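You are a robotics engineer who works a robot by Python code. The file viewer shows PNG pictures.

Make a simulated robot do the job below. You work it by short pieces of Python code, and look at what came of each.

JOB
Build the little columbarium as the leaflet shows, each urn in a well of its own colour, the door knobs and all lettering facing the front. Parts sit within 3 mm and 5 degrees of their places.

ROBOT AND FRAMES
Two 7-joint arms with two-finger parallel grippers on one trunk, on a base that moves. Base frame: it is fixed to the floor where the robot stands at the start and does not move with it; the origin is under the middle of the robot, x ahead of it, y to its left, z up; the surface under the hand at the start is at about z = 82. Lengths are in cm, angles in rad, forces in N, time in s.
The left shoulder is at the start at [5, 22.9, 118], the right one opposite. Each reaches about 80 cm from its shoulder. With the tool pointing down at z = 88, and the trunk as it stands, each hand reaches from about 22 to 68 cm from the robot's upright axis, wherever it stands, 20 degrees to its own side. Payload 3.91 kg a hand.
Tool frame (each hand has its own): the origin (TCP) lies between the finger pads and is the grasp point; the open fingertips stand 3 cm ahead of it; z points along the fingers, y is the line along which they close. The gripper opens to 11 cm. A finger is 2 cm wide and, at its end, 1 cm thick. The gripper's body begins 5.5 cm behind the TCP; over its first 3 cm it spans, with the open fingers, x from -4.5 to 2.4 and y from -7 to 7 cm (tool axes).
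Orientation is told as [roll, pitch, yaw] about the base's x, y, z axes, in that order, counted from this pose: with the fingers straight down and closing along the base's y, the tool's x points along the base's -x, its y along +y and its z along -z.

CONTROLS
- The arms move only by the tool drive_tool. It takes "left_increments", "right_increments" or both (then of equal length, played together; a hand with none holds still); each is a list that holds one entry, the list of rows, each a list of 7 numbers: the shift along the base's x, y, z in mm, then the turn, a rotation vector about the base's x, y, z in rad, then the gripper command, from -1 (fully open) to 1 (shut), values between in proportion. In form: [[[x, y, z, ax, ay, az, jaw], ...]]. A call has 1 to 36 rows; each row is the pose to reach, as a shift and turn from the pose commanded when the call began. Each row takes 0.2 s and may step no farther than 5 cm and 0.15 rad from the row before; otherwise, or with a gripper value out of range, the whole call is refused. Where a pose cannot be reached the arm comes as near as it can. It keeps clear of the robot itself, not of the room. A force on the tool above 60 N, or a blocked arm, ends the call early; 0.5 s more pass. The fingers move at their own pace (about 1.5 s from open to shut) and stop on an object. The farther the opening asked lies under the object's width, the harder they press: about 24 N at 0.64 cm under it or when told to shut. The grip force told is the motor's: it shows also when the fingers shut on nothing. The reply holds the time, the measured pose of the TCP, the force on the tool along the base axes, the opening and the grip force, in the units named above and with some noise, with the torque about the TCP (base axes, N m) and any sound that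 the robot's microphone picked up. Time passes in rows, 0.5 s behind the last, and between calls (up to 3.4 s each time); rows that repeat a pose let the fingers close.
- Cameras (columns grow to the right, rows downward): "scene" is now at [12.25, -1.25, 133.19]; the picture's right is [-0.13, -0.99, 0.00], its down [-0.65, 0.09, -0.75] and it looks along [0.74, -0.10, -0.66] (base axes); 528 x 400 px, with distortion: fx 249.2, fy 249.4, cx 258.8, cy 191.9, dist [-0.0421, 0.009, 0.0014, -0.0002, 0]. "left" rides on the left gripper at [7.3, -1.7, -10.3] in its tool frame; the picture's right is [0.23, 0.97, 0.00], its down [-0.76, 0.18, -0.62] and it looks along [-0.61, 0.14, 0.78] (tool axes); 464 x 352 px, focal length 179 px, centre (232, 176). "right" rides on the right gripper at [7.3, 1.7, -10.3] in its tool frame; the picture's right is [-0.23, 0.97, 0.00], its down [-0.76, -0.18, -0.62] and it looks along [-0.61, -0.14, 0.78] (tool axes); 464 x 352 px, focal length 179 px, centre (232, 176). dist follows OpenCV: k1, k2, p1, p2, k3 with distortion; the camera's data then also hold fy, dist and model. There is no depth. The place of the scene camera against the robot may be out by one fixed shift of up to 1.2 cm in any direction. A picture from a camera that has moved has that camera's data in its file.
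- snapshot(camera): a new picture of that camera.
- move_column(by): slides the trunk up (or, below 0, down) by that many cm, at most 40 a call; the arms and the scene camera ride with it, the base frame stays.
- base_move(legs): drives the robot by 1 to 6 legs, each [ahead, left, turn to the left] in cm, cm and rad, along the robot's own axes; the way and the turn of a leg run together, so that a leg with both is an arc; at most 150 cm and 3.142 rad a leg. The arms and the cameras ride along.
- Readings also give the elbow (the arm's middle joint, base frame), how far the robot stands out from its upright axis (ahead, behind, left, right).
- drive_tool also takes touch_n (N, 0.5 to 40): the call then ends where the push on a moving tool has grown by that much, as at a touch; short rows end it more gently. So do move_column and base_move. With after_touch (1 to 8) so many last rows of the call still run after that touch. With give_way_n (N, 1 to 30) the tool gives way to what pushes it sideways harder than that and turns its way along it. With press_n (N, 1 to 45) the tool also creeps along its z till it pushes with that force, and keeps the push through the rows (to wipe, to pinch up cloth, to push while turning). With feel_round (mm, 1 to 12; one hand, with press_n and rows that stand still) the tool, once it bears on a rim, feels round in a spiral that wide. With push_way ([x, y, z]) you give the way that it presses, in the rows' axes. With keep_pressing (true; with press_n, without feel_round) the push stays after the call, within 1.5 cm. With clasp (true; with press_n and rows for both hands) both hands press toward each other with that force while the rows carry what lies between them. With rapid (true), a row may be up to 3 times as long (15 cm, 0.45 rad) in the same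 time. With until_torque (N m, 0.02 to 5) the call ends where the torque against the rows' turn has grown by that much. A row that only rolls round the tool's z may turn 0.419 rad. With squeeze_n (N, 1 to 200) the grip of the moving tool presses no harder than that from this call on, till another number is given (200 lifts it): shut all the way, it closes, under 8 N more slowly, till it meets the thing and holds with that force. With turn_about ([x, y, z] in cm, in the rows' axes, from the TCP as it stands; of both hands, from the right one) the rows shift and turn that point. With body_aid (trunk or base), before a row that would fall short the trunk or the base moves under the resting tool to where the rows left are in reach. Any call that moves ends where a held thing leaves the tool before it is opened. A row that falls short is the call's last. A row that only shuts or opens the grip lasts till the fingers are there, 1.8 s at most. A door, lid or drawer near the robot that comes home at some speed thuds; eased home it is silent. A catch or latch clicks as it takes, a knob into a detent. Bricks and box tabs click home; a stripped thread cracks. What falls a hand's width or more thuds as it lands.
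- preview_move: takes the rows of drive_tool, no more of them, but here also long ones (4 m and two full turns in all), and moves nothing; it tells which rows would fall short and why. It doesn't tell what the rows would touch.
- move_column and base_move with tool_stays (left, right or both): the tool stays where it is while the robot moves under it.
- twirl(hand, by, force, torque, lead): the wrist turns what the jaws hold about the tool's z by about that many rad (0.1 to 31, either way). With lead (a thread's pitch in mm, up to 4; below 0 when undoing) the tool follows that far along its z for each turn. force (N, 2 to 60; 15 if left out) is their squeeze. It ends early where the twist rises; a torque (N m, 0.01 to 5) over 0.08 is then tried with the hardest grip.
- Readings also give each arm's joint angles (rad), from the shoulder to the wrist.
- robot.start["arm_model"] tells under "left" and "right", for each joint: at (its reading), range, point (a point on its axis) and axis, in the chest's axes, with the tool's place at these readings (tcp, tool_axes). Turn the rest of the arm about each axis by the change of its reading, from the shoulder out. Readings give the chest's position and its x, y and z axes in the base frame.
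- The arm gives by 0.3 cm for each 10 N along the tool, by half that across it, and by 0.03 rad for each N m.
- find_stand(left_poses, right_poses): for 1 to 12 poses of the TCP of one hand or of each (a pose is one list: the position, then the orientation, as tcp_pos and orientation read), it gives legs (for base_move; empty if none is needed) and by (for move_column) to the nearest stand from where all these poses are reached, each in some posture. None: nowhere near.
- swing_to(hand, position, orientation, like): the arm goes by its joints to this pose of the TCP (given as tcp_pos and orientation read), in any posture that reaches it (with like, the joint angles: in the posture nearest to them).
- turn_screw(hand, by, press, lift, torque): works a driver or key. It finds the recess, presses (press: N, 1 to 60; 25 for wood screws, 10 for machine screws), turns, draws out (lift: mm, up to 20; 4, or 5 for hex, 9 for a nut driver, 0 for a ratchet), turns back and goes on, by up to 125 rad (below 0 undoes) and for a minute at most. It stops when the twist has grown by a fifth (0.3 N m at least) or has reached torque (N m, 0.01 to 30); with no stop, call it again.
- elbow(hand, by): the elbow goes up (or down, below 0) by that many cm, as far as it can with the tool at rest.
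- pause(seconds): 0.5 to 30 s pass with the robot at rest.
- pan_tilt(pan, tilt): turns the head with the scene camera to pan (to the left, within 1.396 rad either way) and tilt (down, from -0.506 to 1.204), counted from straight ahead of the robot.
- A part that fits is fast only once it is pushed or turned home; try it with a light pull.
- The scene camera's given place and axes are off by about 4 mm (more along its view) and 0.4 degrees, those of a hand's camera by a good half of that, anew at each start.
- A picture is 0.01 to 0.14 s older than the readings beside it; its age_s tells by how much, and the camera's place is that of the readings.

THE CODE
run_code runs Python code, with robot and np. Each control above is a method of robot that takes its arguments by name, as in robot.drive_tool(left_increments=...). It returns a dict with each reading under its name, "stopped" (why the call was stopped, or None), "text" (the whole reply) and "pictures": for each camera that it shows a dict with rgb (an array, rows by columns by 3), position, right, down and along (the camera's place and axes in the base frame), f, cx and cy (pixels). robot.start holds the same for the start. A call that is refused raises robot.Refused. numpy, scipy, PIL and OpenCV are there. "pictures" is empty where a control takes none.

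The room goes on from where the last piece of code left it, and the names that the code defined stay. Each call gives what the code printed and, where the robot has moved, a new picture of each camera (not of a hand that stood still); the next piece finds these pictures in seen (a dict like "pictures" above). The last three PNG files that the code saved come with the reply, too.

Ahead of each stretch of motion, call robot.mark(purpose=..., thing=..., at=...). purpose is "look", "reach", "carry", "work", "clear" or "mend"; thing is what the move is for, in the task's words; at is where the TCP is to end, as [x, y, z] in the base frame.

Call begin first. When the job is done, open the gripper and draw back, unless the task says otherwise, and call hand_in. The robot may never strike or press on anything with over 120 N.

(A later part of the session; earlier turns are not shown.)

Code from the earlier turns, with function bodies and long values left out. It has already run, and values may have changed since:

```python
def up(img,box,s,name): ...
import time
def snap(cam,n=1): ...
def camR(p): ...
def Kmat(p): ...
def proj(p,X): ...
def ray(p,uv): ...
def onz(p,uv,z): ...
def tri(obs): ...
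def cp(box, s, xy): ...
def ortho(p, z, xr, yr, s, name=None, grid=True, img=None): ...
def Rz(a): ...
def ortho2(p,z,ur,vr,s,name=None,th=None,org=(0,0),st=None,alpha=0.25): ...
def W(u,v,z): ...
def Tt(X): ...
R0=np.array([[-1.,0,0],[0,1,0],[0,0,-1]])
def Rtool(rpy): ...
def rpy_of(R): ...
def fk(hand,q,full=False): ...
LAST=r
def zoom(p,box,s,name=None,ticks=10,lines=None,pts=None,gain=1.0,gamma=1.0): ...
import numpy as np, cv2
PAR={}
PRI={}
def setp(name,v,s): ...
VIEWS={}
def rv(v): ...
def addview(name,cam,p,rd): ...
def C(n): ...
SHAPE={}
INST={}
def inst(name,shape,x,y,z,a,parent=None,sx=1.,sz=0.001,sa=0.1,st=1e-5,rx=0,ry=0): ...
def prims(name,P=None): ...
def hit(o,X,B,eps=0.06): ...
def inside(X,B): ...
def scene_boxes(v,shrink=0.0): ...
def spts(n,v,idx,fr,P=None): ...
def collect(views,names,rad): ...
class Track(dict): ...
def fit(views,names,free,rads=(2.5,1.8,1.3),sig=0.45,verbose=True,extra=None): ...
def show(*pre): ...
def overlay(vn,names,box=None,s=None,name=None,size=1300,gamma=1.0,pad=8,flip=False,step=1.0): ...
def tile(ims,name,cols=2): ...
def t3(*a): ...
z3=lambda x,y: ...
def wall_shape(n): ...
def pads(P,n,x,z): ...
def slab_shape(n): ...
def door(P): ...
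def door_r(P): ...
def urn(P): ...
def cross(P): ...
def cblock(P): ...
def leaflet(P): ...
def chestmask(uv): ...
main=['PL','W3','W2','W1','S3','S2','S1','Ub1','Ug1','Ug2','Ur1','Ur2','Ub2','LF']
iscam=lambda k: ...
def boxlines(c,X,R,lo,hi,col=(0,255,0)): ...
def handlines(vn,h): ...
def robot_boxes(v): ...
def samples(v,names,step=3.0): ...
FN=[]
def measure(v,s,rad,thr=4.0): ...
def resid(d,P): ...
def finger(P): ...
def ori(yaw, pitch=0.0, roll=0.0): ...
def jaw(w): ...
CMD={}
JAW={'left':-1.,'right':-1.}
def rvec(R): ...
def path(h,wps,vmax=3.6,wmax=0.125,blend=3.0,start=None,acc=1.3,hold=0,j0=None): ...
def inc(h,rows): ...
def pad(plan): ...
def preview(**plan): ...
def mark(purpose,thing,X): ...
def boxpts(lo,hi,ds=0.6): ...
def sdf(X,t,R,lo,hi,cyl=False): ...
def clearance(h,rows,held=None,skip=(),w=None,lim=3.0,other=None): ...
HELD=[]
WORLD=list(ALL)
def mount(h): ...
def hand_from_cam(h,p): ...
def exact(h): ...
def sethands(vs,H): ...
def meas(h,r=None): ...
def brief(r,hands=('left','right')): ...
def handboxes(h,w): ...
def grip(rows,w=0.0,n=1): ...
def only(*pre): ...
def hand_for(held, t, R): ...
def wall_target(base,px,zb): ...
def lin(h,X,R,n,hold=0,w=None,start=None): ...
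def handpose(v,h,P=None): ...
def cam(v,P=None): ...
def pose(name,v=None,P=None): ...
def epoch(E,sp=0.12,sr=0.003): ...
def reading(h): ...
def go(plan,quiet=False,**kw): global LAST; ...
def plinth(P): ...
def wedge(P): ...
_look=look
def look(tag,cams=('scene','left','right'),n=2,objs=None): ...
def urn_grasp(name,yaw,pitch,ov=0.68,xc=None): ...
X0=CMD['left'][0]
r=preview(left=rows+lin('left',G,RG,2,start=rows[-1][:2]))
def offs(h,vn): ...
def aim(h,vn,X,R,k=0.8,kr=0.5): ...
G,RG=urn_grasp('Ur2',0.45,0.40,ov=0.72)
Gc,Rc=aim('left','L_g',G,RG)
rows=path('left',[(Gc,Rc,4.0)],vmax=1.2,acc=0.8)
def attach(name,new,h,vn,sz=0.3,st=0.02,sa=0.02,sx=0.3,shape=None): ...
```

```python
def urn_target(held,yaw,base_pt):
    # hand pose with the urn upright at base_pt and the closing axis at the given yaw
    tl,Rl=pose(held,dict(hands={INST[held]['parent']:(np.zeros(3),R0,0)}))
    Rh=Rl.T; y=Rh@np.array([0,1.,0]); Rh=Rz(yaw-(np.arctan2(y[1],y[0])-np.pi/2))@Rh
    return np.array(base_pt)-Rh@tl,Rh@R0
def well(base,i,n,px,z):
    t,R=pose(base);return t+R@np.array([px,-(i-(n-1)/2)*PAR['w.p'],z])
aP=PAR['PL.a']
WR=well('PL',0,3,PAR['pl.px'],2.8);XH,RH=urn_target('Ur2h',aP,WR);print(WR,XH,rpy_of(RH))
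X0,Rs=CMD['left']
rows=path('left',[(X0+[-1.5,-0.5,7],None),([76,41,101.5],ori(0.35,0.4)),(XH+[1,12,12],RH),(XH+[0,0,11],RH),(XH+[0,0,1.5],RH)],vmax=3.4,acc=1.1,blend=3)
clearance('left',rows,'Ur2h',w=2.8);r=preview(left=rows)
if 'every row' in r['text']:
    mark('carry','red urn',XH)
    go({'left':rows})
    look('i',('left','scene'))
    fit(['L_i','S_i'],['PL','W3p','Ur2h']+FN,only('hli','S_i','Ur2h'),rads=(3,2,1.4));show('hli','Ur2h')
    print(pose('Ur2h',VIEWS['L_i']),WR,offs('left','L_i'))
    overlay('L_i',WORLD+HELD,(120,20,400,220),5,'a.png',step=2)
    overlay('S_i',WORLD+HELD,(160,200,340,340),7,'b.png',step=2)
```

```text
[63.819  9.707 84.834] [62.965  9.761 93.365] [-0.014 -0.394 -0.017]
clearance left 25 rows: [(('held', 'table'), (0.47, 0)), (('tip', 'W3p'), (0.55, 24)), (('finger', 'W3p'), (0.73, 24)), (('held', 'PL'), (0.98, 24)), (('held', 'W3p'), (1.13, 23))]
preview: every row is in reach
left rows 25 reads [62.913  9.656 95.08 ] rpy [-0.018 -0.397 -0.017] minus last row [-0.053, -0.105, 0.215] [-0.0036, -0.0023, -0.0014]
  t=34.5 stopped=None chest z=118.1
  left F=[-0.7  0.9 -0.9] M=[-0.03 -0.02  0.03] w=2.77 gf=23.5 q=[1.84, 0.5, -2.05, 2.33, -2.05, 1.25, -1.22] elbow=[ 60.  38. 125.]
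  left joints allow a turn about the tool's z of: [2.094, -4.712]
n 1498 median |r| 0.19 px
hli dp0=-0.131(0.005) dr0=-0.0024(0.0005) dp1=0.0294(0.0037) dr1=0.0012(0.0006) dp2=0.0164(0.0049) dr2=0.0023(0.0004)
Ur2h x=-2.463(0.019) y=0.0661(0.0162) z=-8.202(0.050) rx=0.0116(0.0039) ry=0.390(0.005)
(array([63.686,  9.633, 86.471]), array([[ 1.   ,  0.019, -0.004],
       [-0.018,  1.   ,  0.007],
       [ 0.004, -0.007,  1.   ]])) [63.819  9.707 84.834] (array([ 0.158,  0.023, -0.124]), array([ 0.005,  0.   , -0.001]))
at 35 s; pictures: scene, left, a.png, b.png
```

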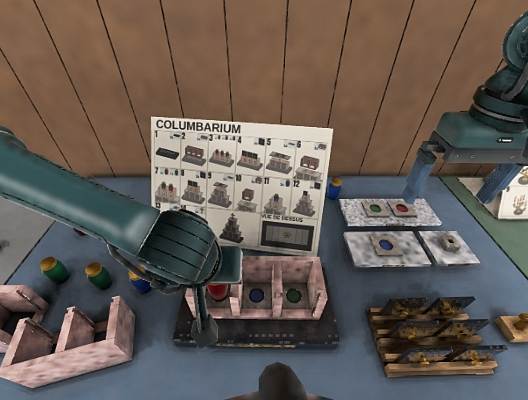

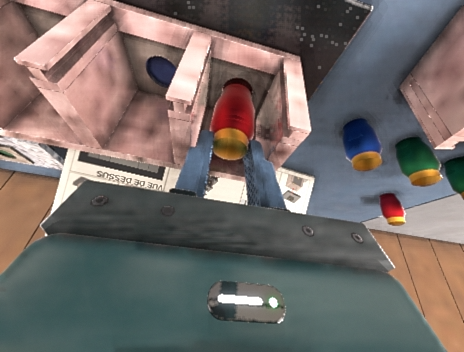

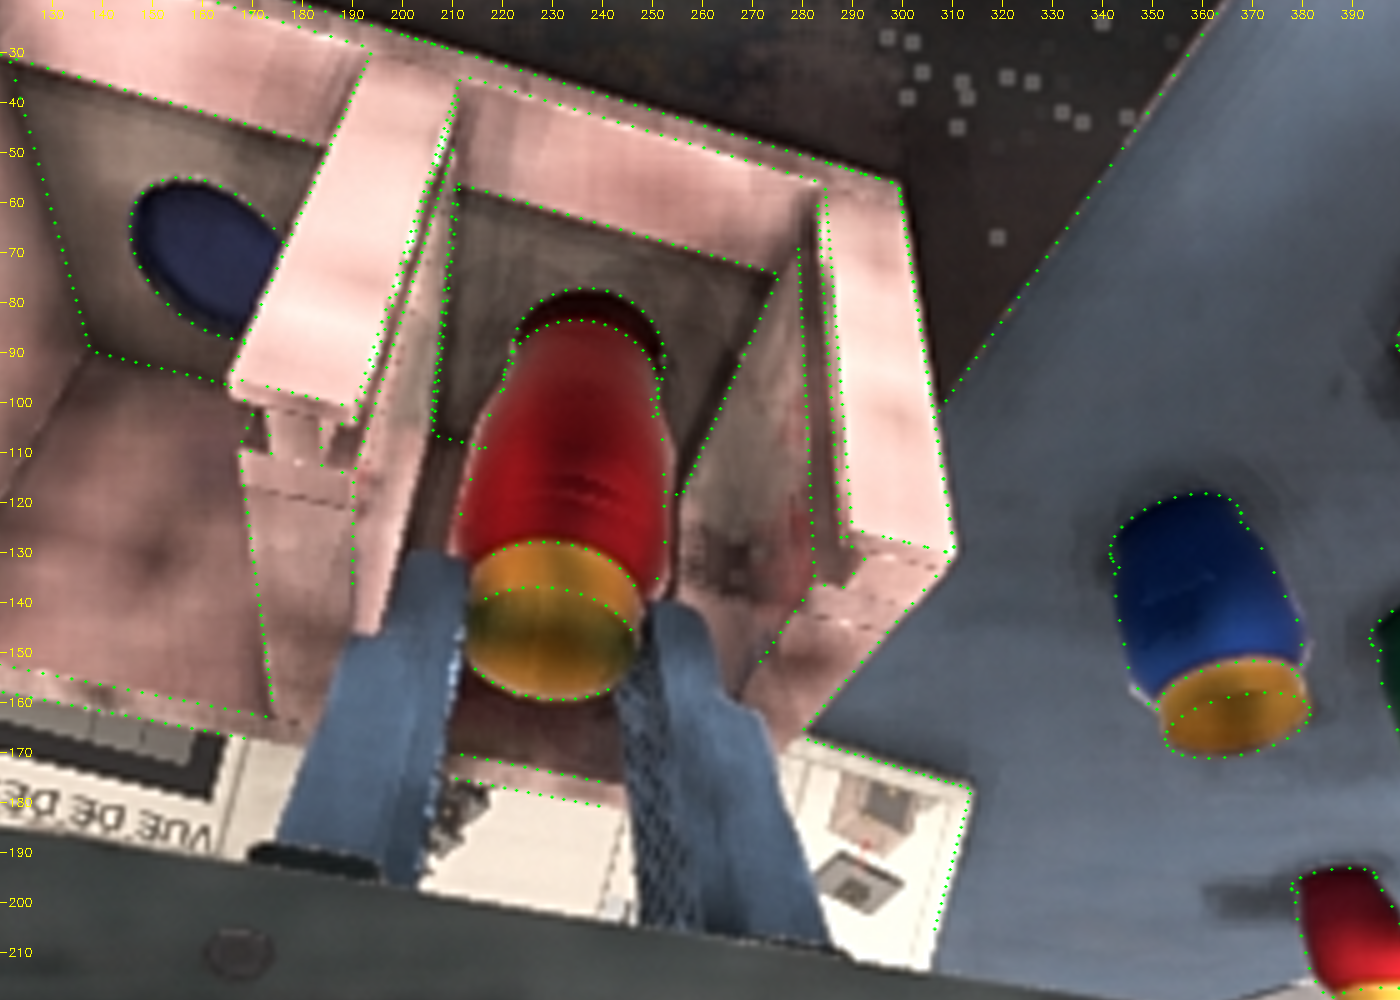

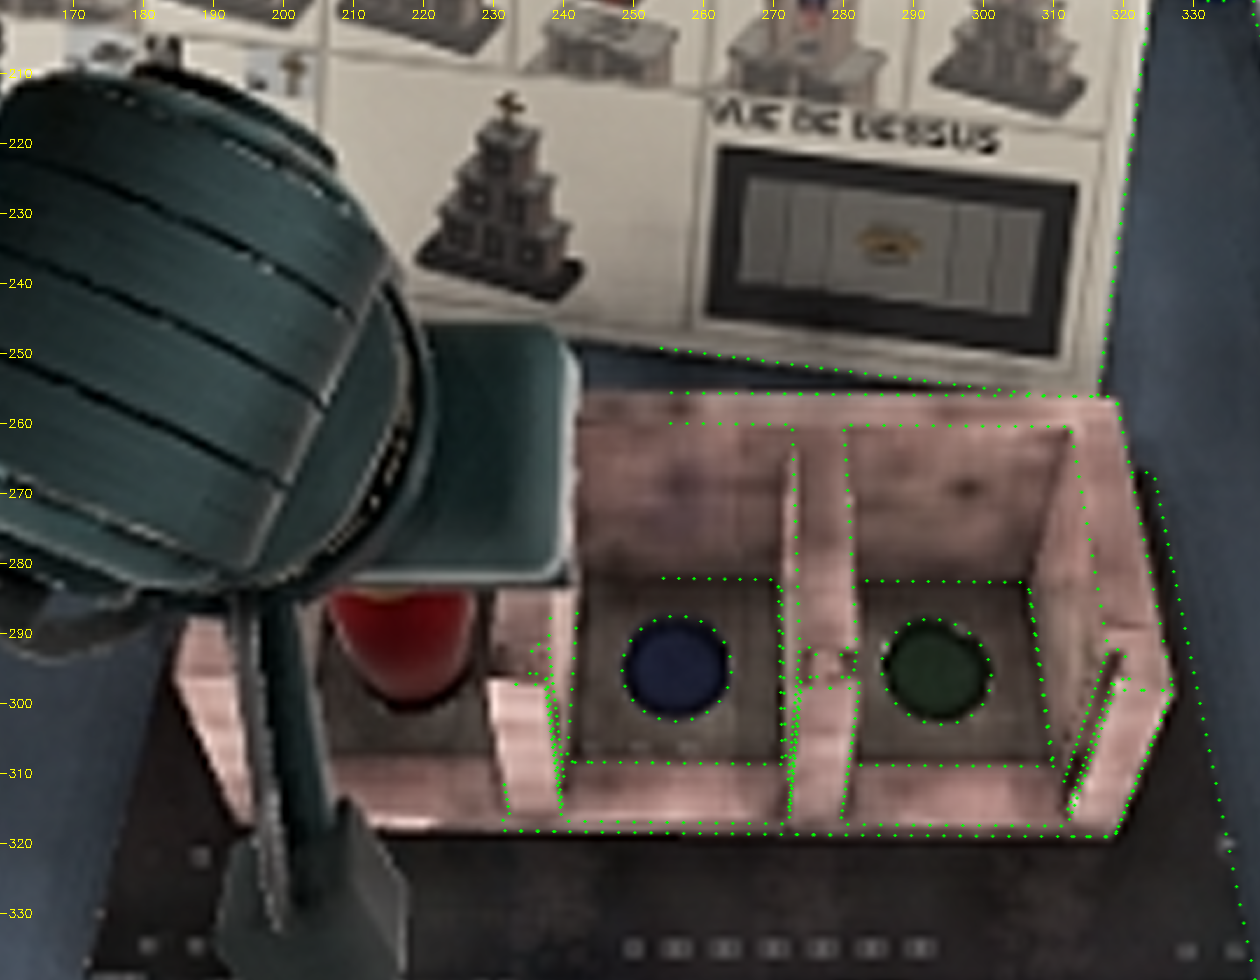

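```python
t=time.time()
VN=['S0','L0','R0','S3','L2','R2','L_a','L_b','L_c','R_c','L_d','L_f','L_g','L_h','L_i','S_i']
fit(VN,main+FN+['W3h','W3i','W3p','Ur2h'],lambda k:True,rads=(2,1.4));print(time.time()-t)
show('scene','left','right','table','w','pad','pl','PL','W3p','urn','Ur2h','hli','hlh')
WR=well('PL',0,3,PAR['pl.px'],2.8);print(pose('Ur2h',VIEWS['L_i'])[0],WR,offs('left','L_i'),pose('Ur2h',VIEWS['L_h'])[0])
tile([overlay('L_i',WORLD+HELD,(200,50,310,110),7,step=2,gamma=.6),zoom(C('L_i'),(200,50,310,110),7,gamma=.6),overlay('L_i',WORLD+HELD,(330,105,440,195),7,step=2,gamma=.7),zoom(C('L_i'),(330,105,440,195),7,gamma=.7)],'a.png')
```

```text
n 16577 median |r| 0.18 px
37.049309730529785
scene r0=0.0010(0.0007) p0=-0.238(0.244) r1=-0.0018(0.0008) p1=-0.152(0.252) r2=0.0001(0.0008) p2=0.191(0.337) s0=0.310(0.293) s1=0.479(0.247) s2=0.191(0.305) bias=0.121(0.025)
left r0=0.0020(0.0009) p0=0.196(0.009) r1=-0.0019(0.0006) p1=0.122(0.030) r2=-0.0039(0.0005) p2=0.0722(0.0361) bias=0.536(0.023)
right r0=-0.0014(0.0013) p0=0.221(0.020) r1=0.0018(0.0012) p1=-0.0476(0.0333) r2=0.0004(0.0007) p2=-0.0409(0.0367) bias=0.240(0.038)
table z=82.013(0.060)
w p=7.396(0.007) td=1.370(0.003) te=1.373(0.003) D=8.155(0.009) tb=0.952(0.007) H=8.448(0.010) sd=1.577(0.005) sh=0.690(0.011) lip=0.266(0.002) gw=0.737(0.003) gd=0.385(0.004)
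pad w=5.879(0.012) d=5.485(0.013) h=0.520(0.017) r=1.560(0.004) wx=0.0053(0.0204)
pl L=29.923(0.031) D=15.384(0.018) H=2.659(0.020) px=0.813(0.009) c=0.250(0.000) pt=3.393(0.019)
PL x=62.860(0.034) y=2.313(0.033) a=-0.0223(0.0008)
W3p x=0.465(0.008) y=-0.0409(0.0055) z=2.957(0.016) a=0.0010(0.0005) rx=0.0015(0.0005) ry=0.0000(0.0008)
urn r0=1.510(0.008) r1=1.536(0.018) r2=1.669(0.013) r3=1.742(0.011) r4=1.774(0.010) r5=1.805(0.010) r6=1.769(0.010) r7=1.568(0.013) H=6.360(0.011) lr=1.434(0.005) lh=0.915(0.010)
Ur2h x=-2.483(0.020) y=0.0652(0.0140) z=-8.214(0.063) rx=0.0117(0.0030) ry=0.397(0.004)
hli dp0=-0.115(0.036) dr0=-0.0012(0.0007) dp1=0.0150(0.0326) dr1=-0.0012(0.0010) dp2=0.0335(0.0339) dr2=0.0000(0.0008)
hlh dp0=0.0192(0.0760) dr0=0.0001(0.0030) dp1=0.0130(0.0898) dr1=-0.0000(0.0030) dp2=0.0056(0.0982) dr2=-0.0002(0.0030)
[63.71   9.626 86.471] [63.837  9.689 84.813] (array([ 0.141,  0.038, -0.141]), array([0.004, 0.003, 0.001])) [96.324 48.403 82.009]
at 35 s; pictures: a.png
```

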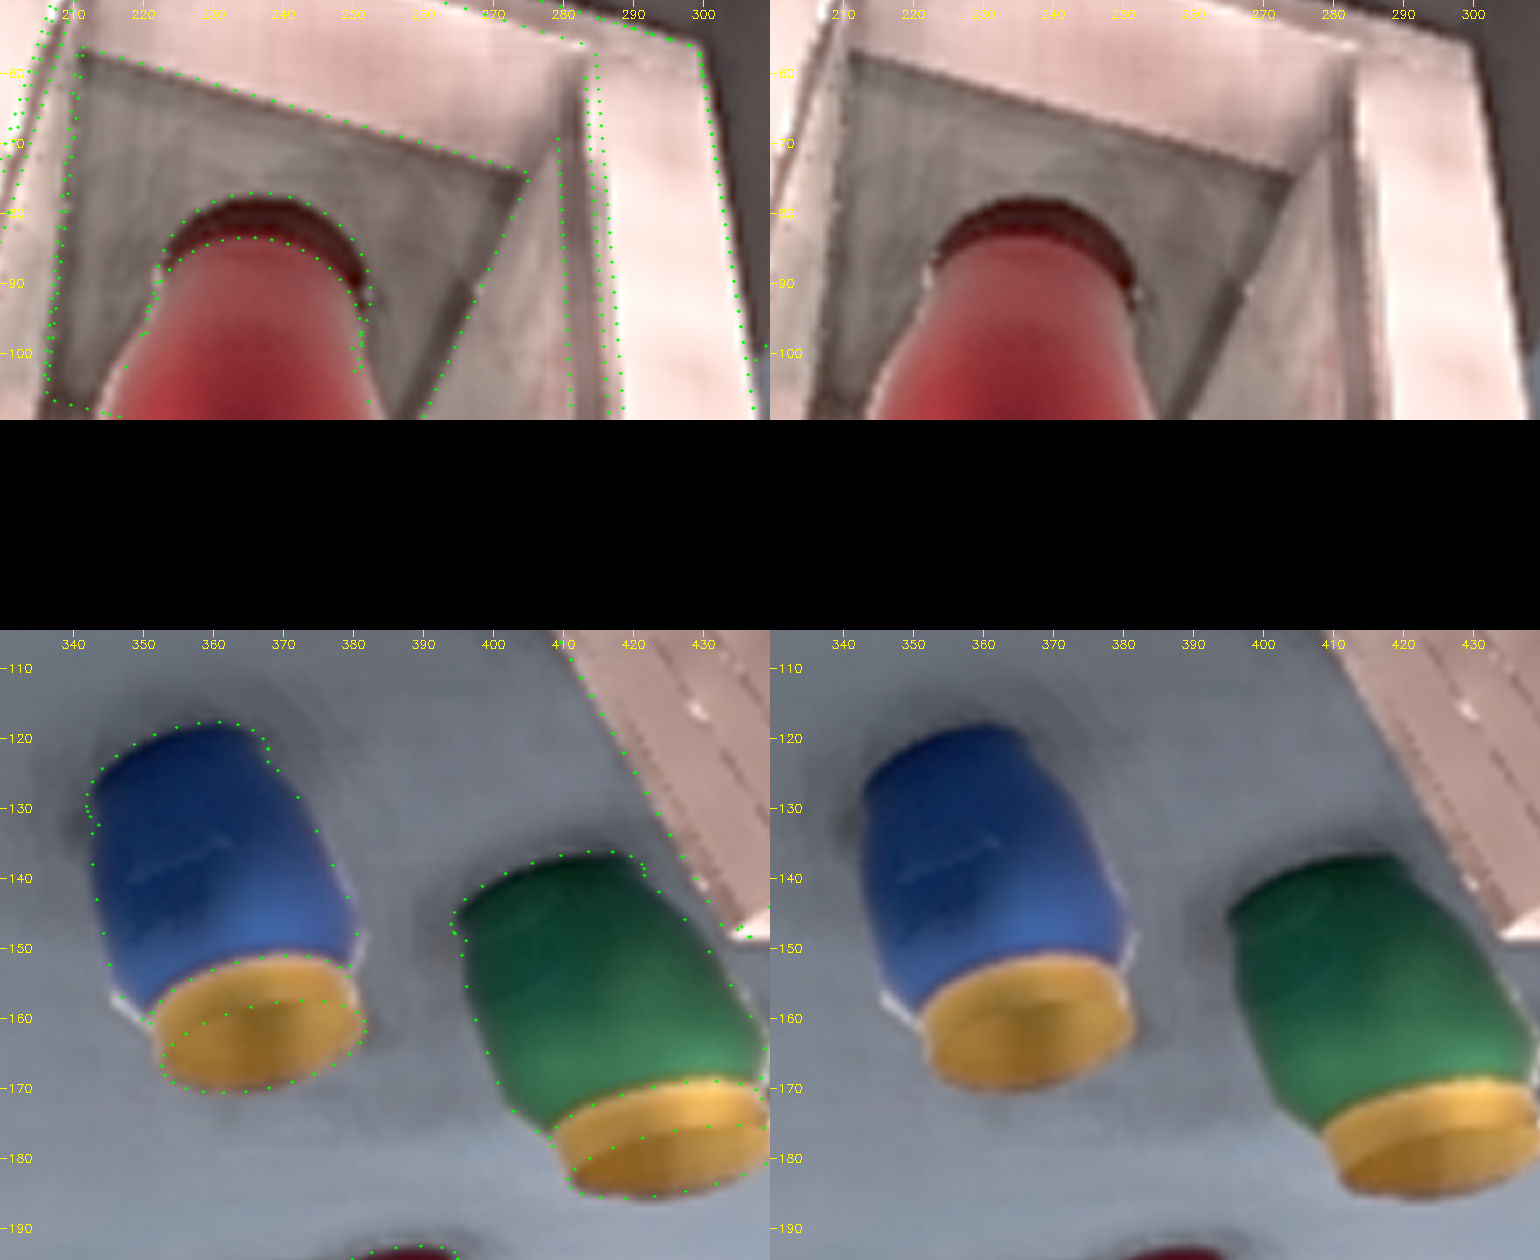

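```python
def descend(h,X,R,first=0.5,step=0.25,hold=0):
    X0=CMD[h][0];A=np.array([X[0],X[1],X0[2]-first]);rows=lin(h,A,R,2,hold=hold)
    return rows+lin(h,X,R,max(1,int(np.ceil((A[2]-X[2])/step))),start=(A,R))
cur=pose('Ur2h',VIEWS['L_i'])[0];d=WR-cur
Xc=CMD['left'][0]+[d[0],d[1],84.55-cur[2]];print(d,Xc)
rows=descend('left',Xc,CMD['left'][1],first=0.6)
mark('carry','red urn',Xc+[0,0,0.3])
go({'left':rows},touch_n=4)
look('j',('left',))
fit(['L_j'],['PL','W3p','Ur2h']+FN,only('hlj'),rads=(3,2,1.4));show('hlj')
print(pose('Ur2h',VIEWS['L_j'])[0],WR,offs('left','L_j'))
overlay('L_j',WORLD+HELD+FN,(150,40,320,200),7,'a.png',step=2,gamma=.7)
```

```text
[ 0.128  0.063 -1.658] [63.093  9.824 92.944]
left rows 8 reads [63.212  9.801 94.092] rpy [-0.017 -0.397 -0.018] minus last row [0.118, -0.023, 1.148] [-0.0027, -0.0024, -0.0026]
  t=36.0 stopped=stopped in row 5 (left hand): the force on the tool changed by as much as was asked; the commanded pose now lies on the row's line, as far along as the tool got chest z=118.3
  left F=[ 0.  -0.1  1. ] M=[ 0.03  0.05 -0.01] w=2.77 gf=24.1 q=[1.82, 0.49, -2.08, 2.32, -2.08, 1.23, -1.21] elbow=[ 60.  37. 124.]
  left joints allow a turn about the tool's z of: [2.094, -4.887] | stopped in row 5 (left hand): the force on the tool changed by as much as was asked; the commanded pose now lies on the row's line, as far along as the tool got
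n 968 median |r| 0.17 px
hlj dp0=-0.164(0.004) dr0=0.0005(0.0004) dp1=0.0265(0.0030) dr1=-0.0007(0.0006) dp2=-0.0457(0.0042) dr2=0.0011(0.0004)
[63.936  9.74  85.511] [63.837  9.689 84.813] (array([ 0.164, -0.026,  0.046]), array([-0.001,  0.001, -0.001]))
at 36 s; pictures: scene, left, a.png
```

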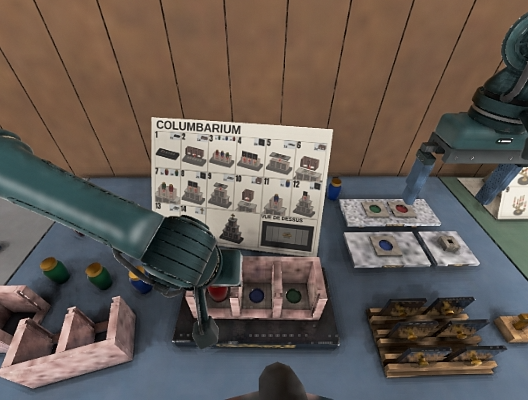

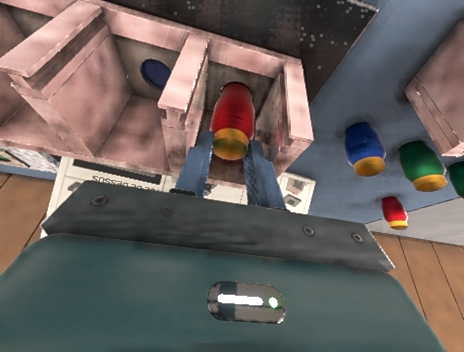

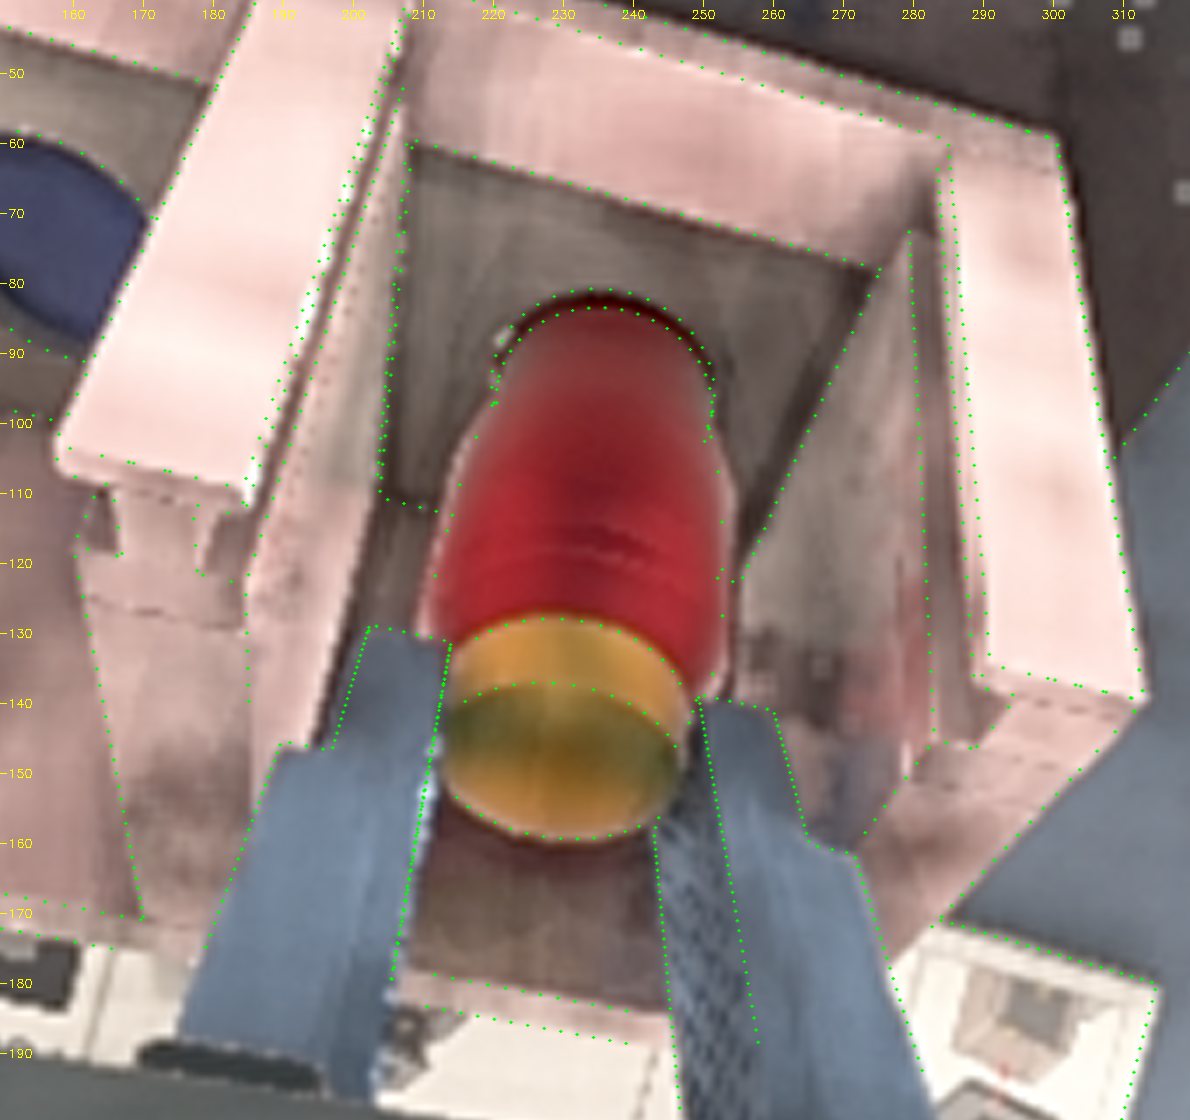

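```python
Rc=rows[-1][1];CMD['left']=(np.array([63.093,9.824,94.05]),Rc);X0=CMD['left'][0]
j=JAW['left']
rows=[(X0+np.array(d),Rc,j) for d in[(-0.09,-0.04,0.03),(-0.15,-0.07,0.0),(-0.15,-0.07,-0.06),(-0.14,-0.06,-0.2),(-0.13,-0.06,-0.4),(-0.13,-0.06,-0.6),(-0.13,-0.06,-0.8),(-0.13,-0.06,-1.0)]]
mark('carry','red urn',X0+[-0.13,-0.06,-0.6])
go({'left':rows},touch_n=4)
look('k',('left',))
fit(['L_k'],['PL','W3p','Ur2h']+FN,only('hlk'),rads=(3,2,1.4));show('hlk')
print(pose('Ur2h',VIEWS['L_k'])[0],WR,offs('left','L_k'))
overlay('L_k',WORLD+HELD+FN,(150,40,320,200),7,'a.png',step=2,gamma=.7)
```

```text
left rows 8 reads [63.019  9.734 93.502] rpy [-0.017 -0.398 -0.017] minus last row [0.056, -0.03, 0.452] [-0.0026, -0.0034, -0.0016]
  t=38.1 stopped=stopped in row 8 (left hand): the force on the tool changed by as much as was asked; the commanded pose now lies on the row's line, as far along as the tool got chest z=118.3
  left F=[-0.1  0.2  0.2] M=[0.03 0.02 0.02] w=2.77 gf=24.0 q=[1.81, 0.48, -2.09, 2.31, -2.1, 1.23, -1.2] elbow=[ 60.  37. 124.]
  left joints allow a turn about the tool's z of: [2.094, -4.887] | stopped in row 8 (left hand): the force on the tool changed by as much as was asked; the commanded pose now lies on the row's line, as far along as the tool got
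n 971 median |r| 0.16 px
hlk dp0=-0.0363(0.0039) dr0=0.0004(0.0004) dp1=0.0069(0.0028) dr1=0.0001(0.0005) dp2=0.0051(0.0040) dr2=-0.0001(0.0004)
[63.872  9.654 84.972] [63.837  9.689 84.813] (array([ 0.036, -0.007, -0.005]), array([-0., -0.,  0.]))
at 38 s; pictures: scene, left, a.png
```

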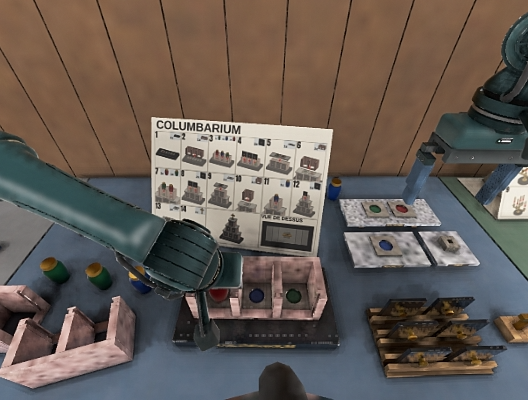

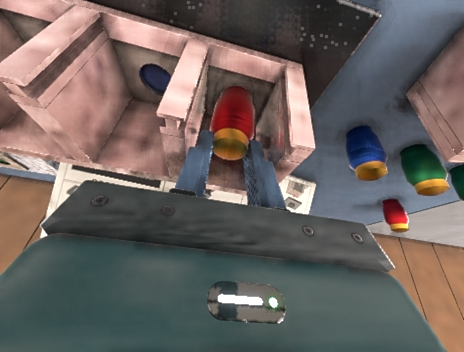

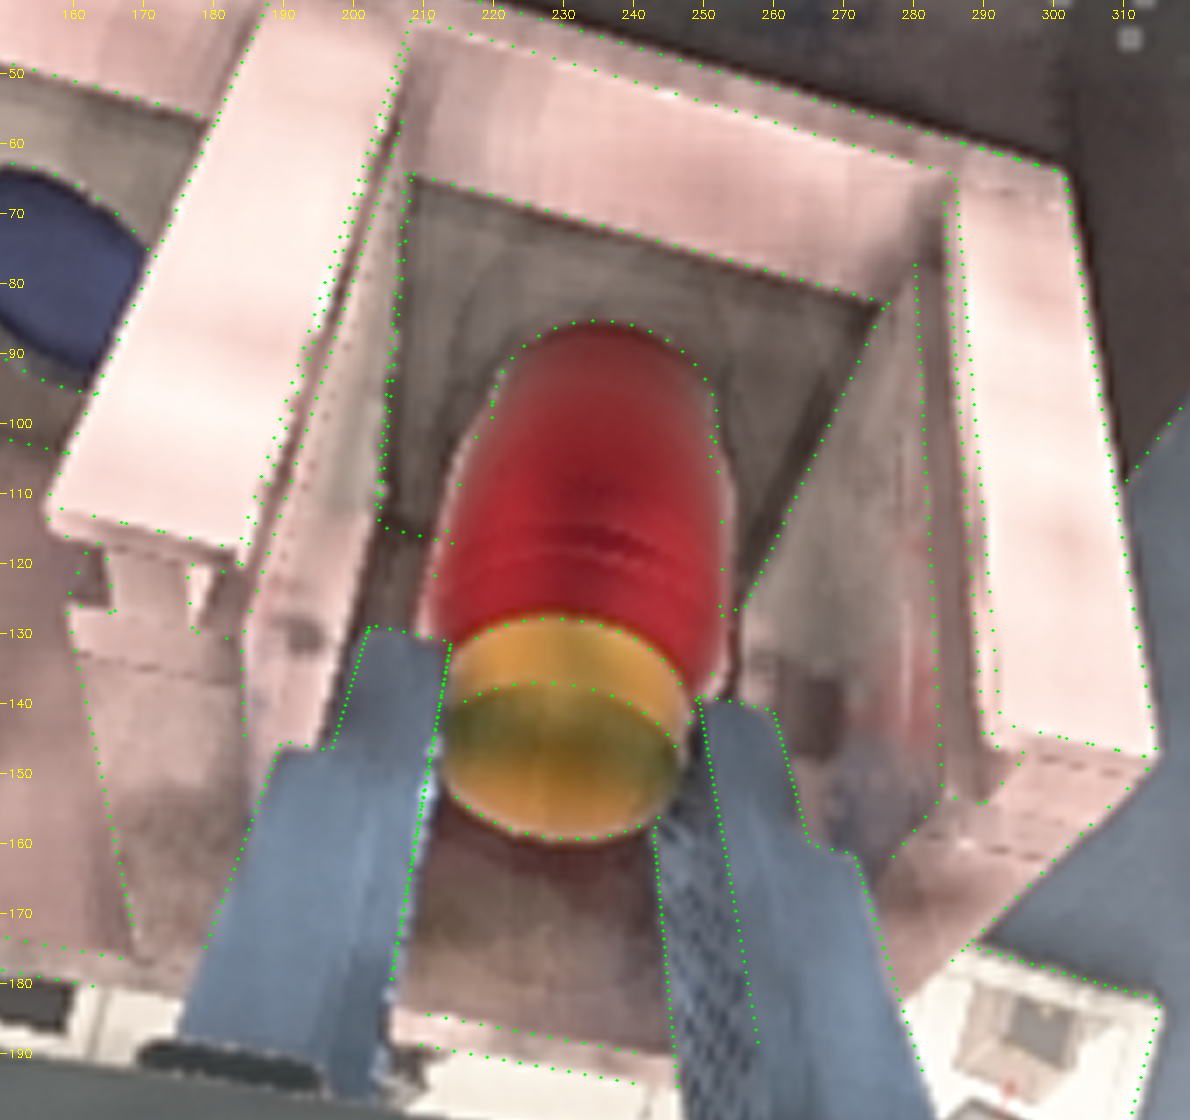

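```python
setp('pl.H',2.957,0.02);setp('pl.pt',3.42,0.1);PRI['pad.h']=(0.5,0.05)
def release(held,new,vn,parent=None):
    t,R=pose(held,VIEWS[vn]);HELD.remove(held);sh=INST[held]['shape']
    a=0 if sh=='urn' else np.arctan2(R[1,0],R[0,0])
    inst(new,sh,*t,a,None,sx=0.15,sz=0.1,sa=1e-6 if sh=='urn' else 0.02,st=1e-5 if sh=='urn' else 0.01);WORLD.append(new)
release('Ur2h','Ur2p','L_k')
CMD['left']=(np.array([62.963,9.764,93.5]),Rc);X0,Rs=CMD['left']
G,RG=urn_grasp('Ug1',0.35,0.0,ov=0.72)
rows0=[(X0,Rs,jaw(3.1))]
rows=rows0+path('left',[(X0+[-0.8,0,5.5],None,3.1),([65,24,101],ori(0.2,0.12),4.6),(G+[0,0,7],RG,4.6),(G+[0,0,2.2],RG,4.6)],j0=jaw(3.1),blend=2.5)
clearance('left',rows);r=preview(left=rows)
if 'every row' in r['text']:
    mark('clear','red urn',X0+[-0.8,0,5.5]);k=4
    go({'left':rows[:1]},quiet=True);brief(LAST,['left'])
    mark('reach','green urn',G)
    go({'left':rows[1:]})
    look('l',('left','scene'))
    fit(['L_l','S_l'],['Ur1','Ug1','Ug2','Ub1','W1','W2','PL','W3p','Ur2p']+FN,only('hll','S_l','Ug1','Ur2p'),rads=(3,2,1.4));show('hll','Ug1','Ur2p');print(offs('left','L_l'))
    overlay('L_l',WORLD+FN,(0,0,464,220),3.3,'a.png',step=2)
    overlay('S_l',WORLD,(170,240,340,340),7,'b.png',step=2)
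```

```text
clearance left 15 rows: [(('finger', 'W3p'), (-0.12, 0)), (('tip', 'Ur2p'), (0.06, 0)), (('tip', 'W3p'), (0.36, 0)), (('finger', 'Ur2p'), (1.69, 0)), (('tip', 'Ug1'), (1.7, 14))]
preview: every row is in reach
  t=38.7 stopped=None chest z=118.3
  left F=[ 1.8 -1.8 -0.3] M=[-0.01  0.04 -0.03] w=3.03 gf=0.0 q=[1.81, 0.48, -2.09, 2.31, -2.11, 1.23, -1.2] elbow=[ 60.  37. 124.]
  left joints allow a turn about the tool's z of: [2.094, -4.887]
left rows 14 reads [68.036 36.022 92.948] rpy [-0.002  0.004  0.348] minus last row [0.121, -0.082, 0.095] [-0.0036, 0.0033, -0.0016]
  t=41.9 stopped=None chest z=118.2
  left F=[-0.1  0.5 -0.5] M=[-0.01 -0.02  0.01] w=4.61 gf=0.0 q=[1.87, 1.22, -2.14, 1.92, -1.57, 1.26, -2.11] elbow=[ 45.  52. 121.]
  left joints allow a turn about the tool's z of: [0.873, -5.061]
n 2205 median |r| 0.19 px
hll dp0=-0.0066(0.0058) dr0=0.0002(0.0006) dp1=-0.163(0.006) dr1=0.0003(0.0007) dp2=-0.0189(0.0085) dr2=-0.0026(0.0003)
Ug1 x=67.917(0.010) y=36.065(0.011)
Ur2p x=63.842(0.058) y=9.659(0.035) z=84.964(0.093)
(array([-0.054,  0.204, -0.029]), array([ 0.002, -0.002,  0.004]))
at 42 s; pictures: scene, left, a.png, b.png
```

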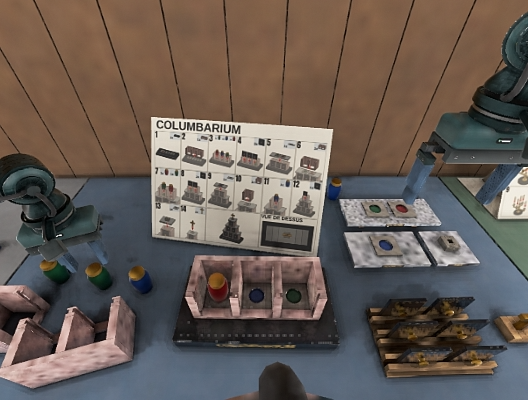

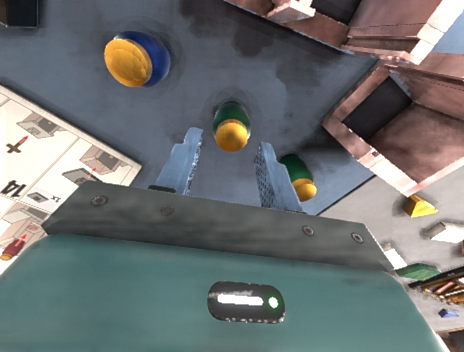

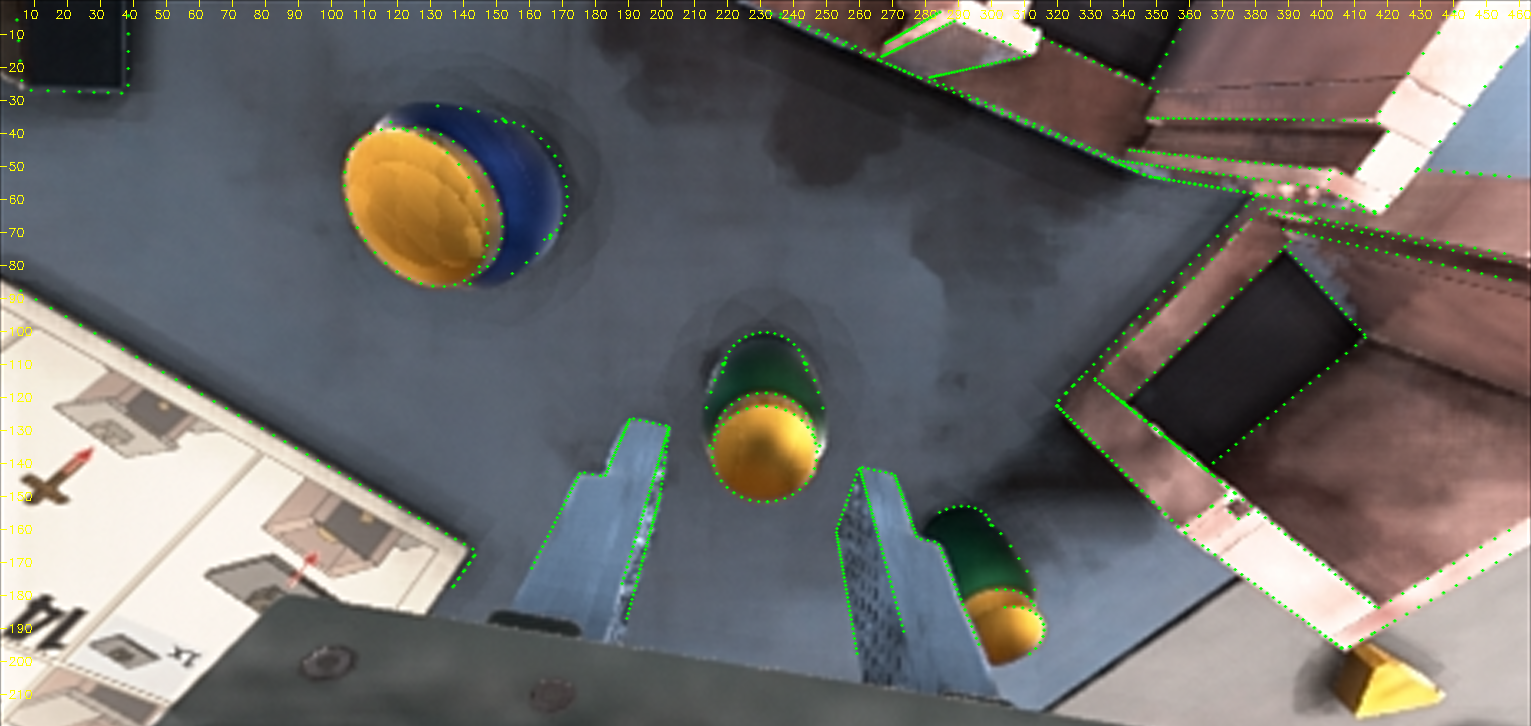

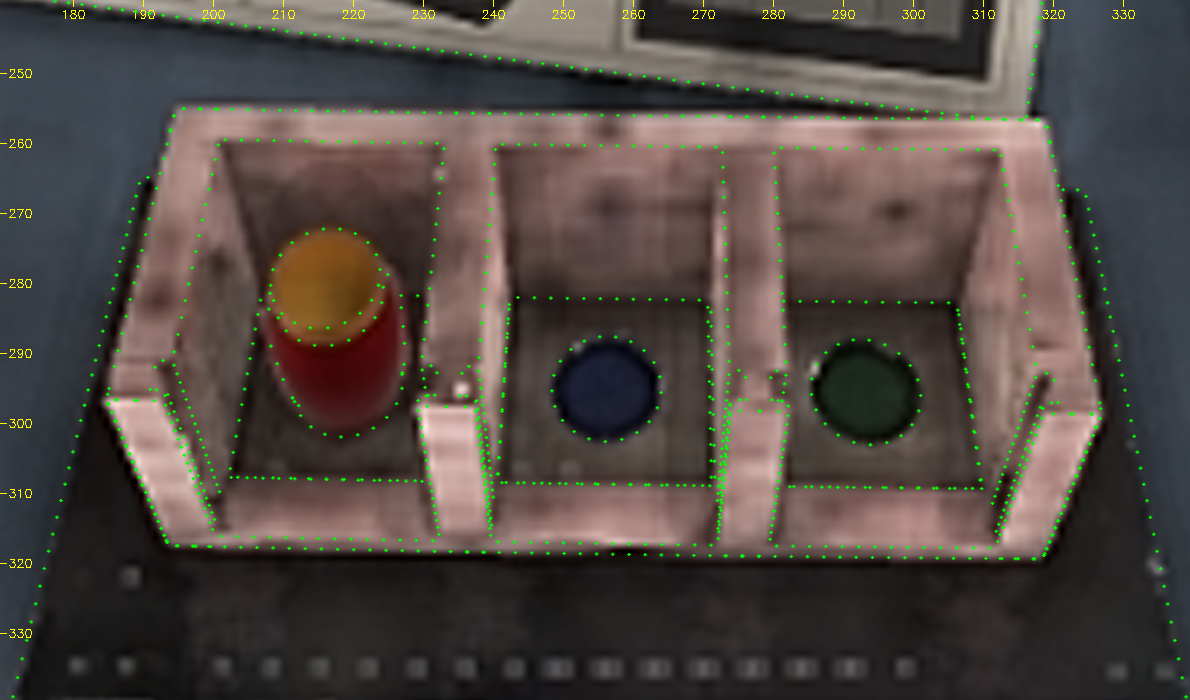

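```python
def statics(): return [n for n in WORLD if n not in('LF','LW','CR','CB') and not n.startswith('D')]
def pick_urn(h,name,vn,yaw,pitch,tag,what):
    G,RG=urn_grasp(name,yaw,pitch,ov=0.74);Gc,Rc=aim(h,vn,G,RG,k=0.7)
    rows=path(h,[(Gc,Rc,4.0)],vmax=1.2,acc=0.8)
    mark('reach',what,G);go({h:grip(rows,0,1)})
    V=look(tag,(h,))[0]
    fit([V],[n for n in statics() if n!=name]+FN,only('h'+h[0]+tag),rads=(3,2,1.4),verbose=False)
    attach(name,name+'h',h,V);fit([V],[name+'h'],only(name+'h'),rads=(3,2,1.4));show(name+'h');print(pose(name+'h',VIEWS[V])[0],rvec(pose(name+'h',VIEWS[V])[1]))
    return 2.6<LAST[h+'_grip_width']<3.1
def locate(h,tag,held=None,cams=None,names=None,free=(),rads=(3,2,1.4)):
    V=look(tag,cams or (h,))
    fit(V,(names or statics())+([held] if held else [])+FN,only('h'+h[0]+tag,'S_'+tag,*([held] if held else []),*free),rads=rads)
    return V[0]
ok=pick_urn('left','Ug1','L_l',0.35,0.0,'m','green urn')
WG=well('PL',2,3,PAR['pl.px'],2.957);XH,RH=urn_target('Ug1h',aP,WG);print(WG,XH,rpy_of(RH))
X0,Rs=CMD['left']
rows=path('left',[(X0+[0,0,8],None),(XH+[1.5,26,11.5],ori(0.1)),(XH+[0,0,11],RH),(XH+[0,0,0.85],RH)],vmax=3.4,acc=1.1,blend=3)
clearance('left',rows,'Ug1h',w=2.8);r=preview(left=rows)
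if ok and 'every row' in r['text']:
    mark('carry','green urn',XH);go({'left':rows})
    V=locate('left','n','Ug1h',('left','scene'));show('Ug1h')
    print('urn - well',pose('Ug1h',VIEWS[V])[0]-WG,offs('left',V))
    overlay(V,WORLD+HELD+FN,(150,40,320,200),7,'a.png',step=2,gamma=.7)
```

```text
left rows 5 reads [67.966 36.156 90.73 ] rpy [-0.001  0.004  0.347] minus last row [0.087, -0.053, 0.118] [-0.0036, 0.0041, -0.0044]
  t=43.8 stopped=None chest z=118.2
  left F=[ 0.4 -0.3  0.6] M=[0.02 0.02 0.01] w=2.75 gf=23.7 q=[1.82, 1.2, -2.15, 1.91, -1.6, 1.21, -2.11] elbow=[ 45.  53. 120.]
  left joints allow a turn about the tool's z of: [0.873, -5.061]
n 48 median |r| 0.11 px
Ug1h x=0.0438(0.0296) y=-0.0610(0.0299) z=-8.809(0.071) rx=-0.0116(0.0062) ry=-0.0000(0.0044)
[67.945 36.087 81.905] [-0.014  0.     0.346]
[63.508 -5.099 84.97 ] [63.464 -5.14  93.78 ] [ 0.012  0.    -0.022]
clearance left 22 rows: [(('held', 'table'), (0.28, 0)), (('held', 'PL'), (0.39, 21)), (('tip', 'W3p'), (0.57, 21)), (('finger', 'W3p'), (0.86, 21)), (('held', 'W3p'), (1.14, 21))]
preview: every row is in reach
left rows 22 reads [63.58  -5.198 94.604] rpy [ 0.011 -0.    -0.026] minus last row [0.117, -0.058, -0.026] [-0.0005, -0.0005, -0.0042]
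  t=48.6 stopped=None chest z=118.3
  left F=[-0.6 -0.2 -2.4] M=[ 0.01  0.03 -0.01] w=2.75 gf=23.8 q=[1.79, 0.01, -1.94, 1.7, -1.38, 1.19, -1.56] elbow=[ 63.  23. 125.]
  left joints allow a turn about the tool's z of: [1.396, -4.887]
n 2567 median |r| 0.20 px
Ug1h x=0.0668(0.0292) y=-0.0492(0.0323) z=-8.684(0.068) rx=-0.0066(0.0061) ry=-0.0114(0.0042)
urn - well [ 0.067 -0.042  0.936] (array([-0.05 ,  0.031,  0.039]), array([ 0.002, -0.001,  0.004]))
at 49 s; pictures: scene, left, a.png
```

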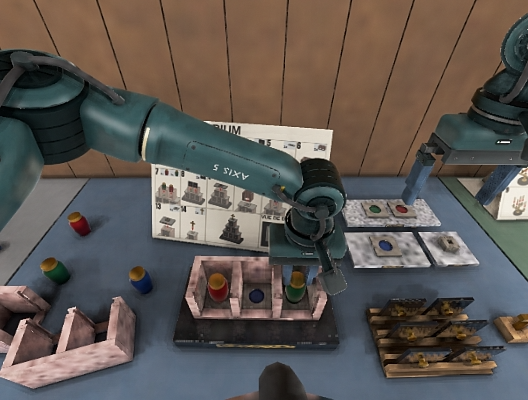

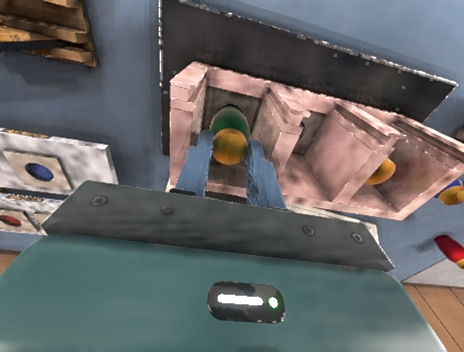

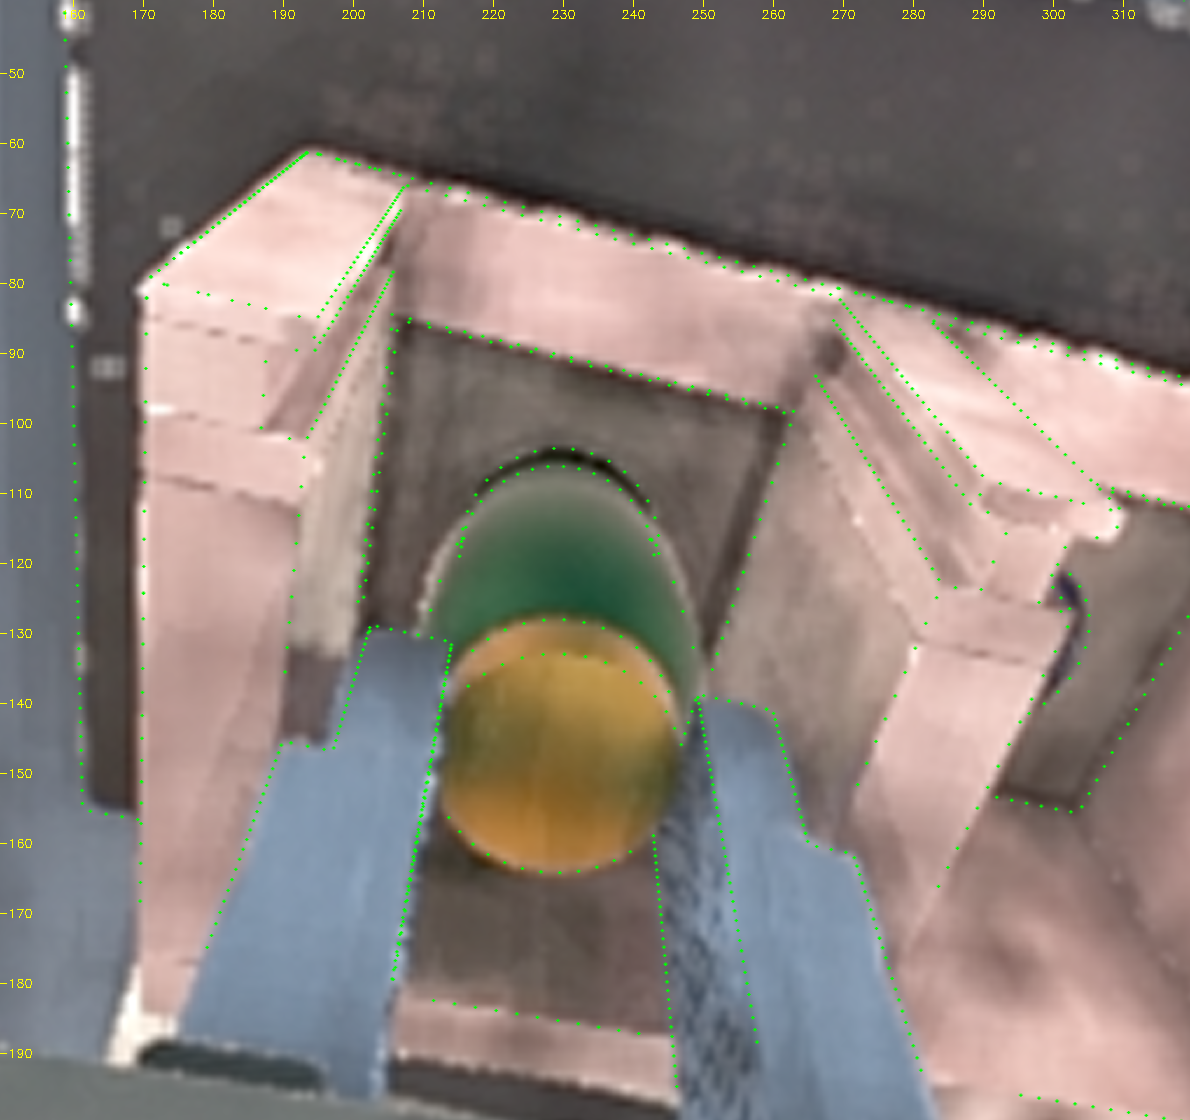

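```python
def go(plan,quiet=False,**kw):
    global LAST
    plan=pad(plan);start={h:CMD[h] for h in plan}
    r=robot.drive_tool(**{h+'_increments':inc(h,rows) for h,rows in plan.items()},**kw);LAST=r
    for h,rows in plan.items():
        X,R=reading(h);JAW[h]=rows[-1][2]
        if any(k in kw for k in('press_n','give_way_n')): CMD[h]=(X,R)
        elif r['stopped']:
            # the commanded pose lies on the rows' line, as far as the tool got
            Q=[start[h]]+[q[:2] for q in rows];best=None
            for (a,Ra),(b,Rb) in zip(Q[:-1],Q[1:]):
                d=b-a;s=np.clip((X-a)@d/max(d@d,1e-9),0,1);e=np.linalg.norm(a+s*d-X)
                if best is None or e<best[0]: best=(e,a+s*d,rv(s*rvec(Rb@Ra.T))@Ra)
            CMD[h]=best[1:] if best[0]<0.35 else (X,R)
        else: CMD[h]=rows[-1][:2]
        if not quiet: print(h,'rows',len(rows),'reads',X,'rpy',rpy_of(R),'minus last row',np.round(X-rows[-1][0],3).tolist(),np.round(rvec(R@rows[-1][1].T),4).tolist())
    if not quiet: brief(r,list(plan))
    return r
def sink(h,d,depth,dR=None,first=0.15,step=0.2,gain=0.9):
    X0,R=CMD[h];j=JAW[h];R=R if dR is None else rv(dR)@R;d=np.array([d[0],d[1],0])*gain
    zs=[first*0.3,first];
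    while zs[-1]<depth: zs.append(min(depth,zs[-1]+step))
    return [(X0+d+[0,0,-z],R,j) for z in zs]
e=pose('Ug1h',VIEWS[V])[0]-WG
mark('carry','green urn',XH)
go({'left':sink('left',-e,e[2]+0.4)},touch_n=4)
V=locate('left','o',None);print('urn - well',pose('Ug1h',VIEWS[V])[0]-WG,offs('left',V))
```

```text
left rows 8 reads [63.441 -5.089 93.69 ] rpy [ 0.011 -0.    -0.026] minus last row [0.038, 0.014, 0.397] [-0.0009, -0.0002, -0.0042]
  t=50.8 stopped=stopped in row 8 (left hand): the force on the tool changed by as much as was asked; the commanded pose now lies on the row's line, as far along as the tool got chest z=118.3
  left F=[-0.1  0.3  0.2] M=[0.02 0.03 0.01] w=2.75 gf=23.6 q=[1.78, 0.01, -1.96, 1.7, -1.4, 1.18, -1.55] elbow=[ 63.  23. 124.]
  left joints allow a turn about the tool's z of: [1.396, -4.887] | stopped in row 8 (left hand): the force on the tool changed by as much as was asked; the commanded pose now lies on the row's line, as far along as the tool got
n 1077 median |r| 0.21 px
urn - well [0.025 0.036 0.017] (array([-0.07 , -0.006,  0.019]), array([ 0.002, -0.001,  0.004]))
at 51 s; pictures: scene, left
```

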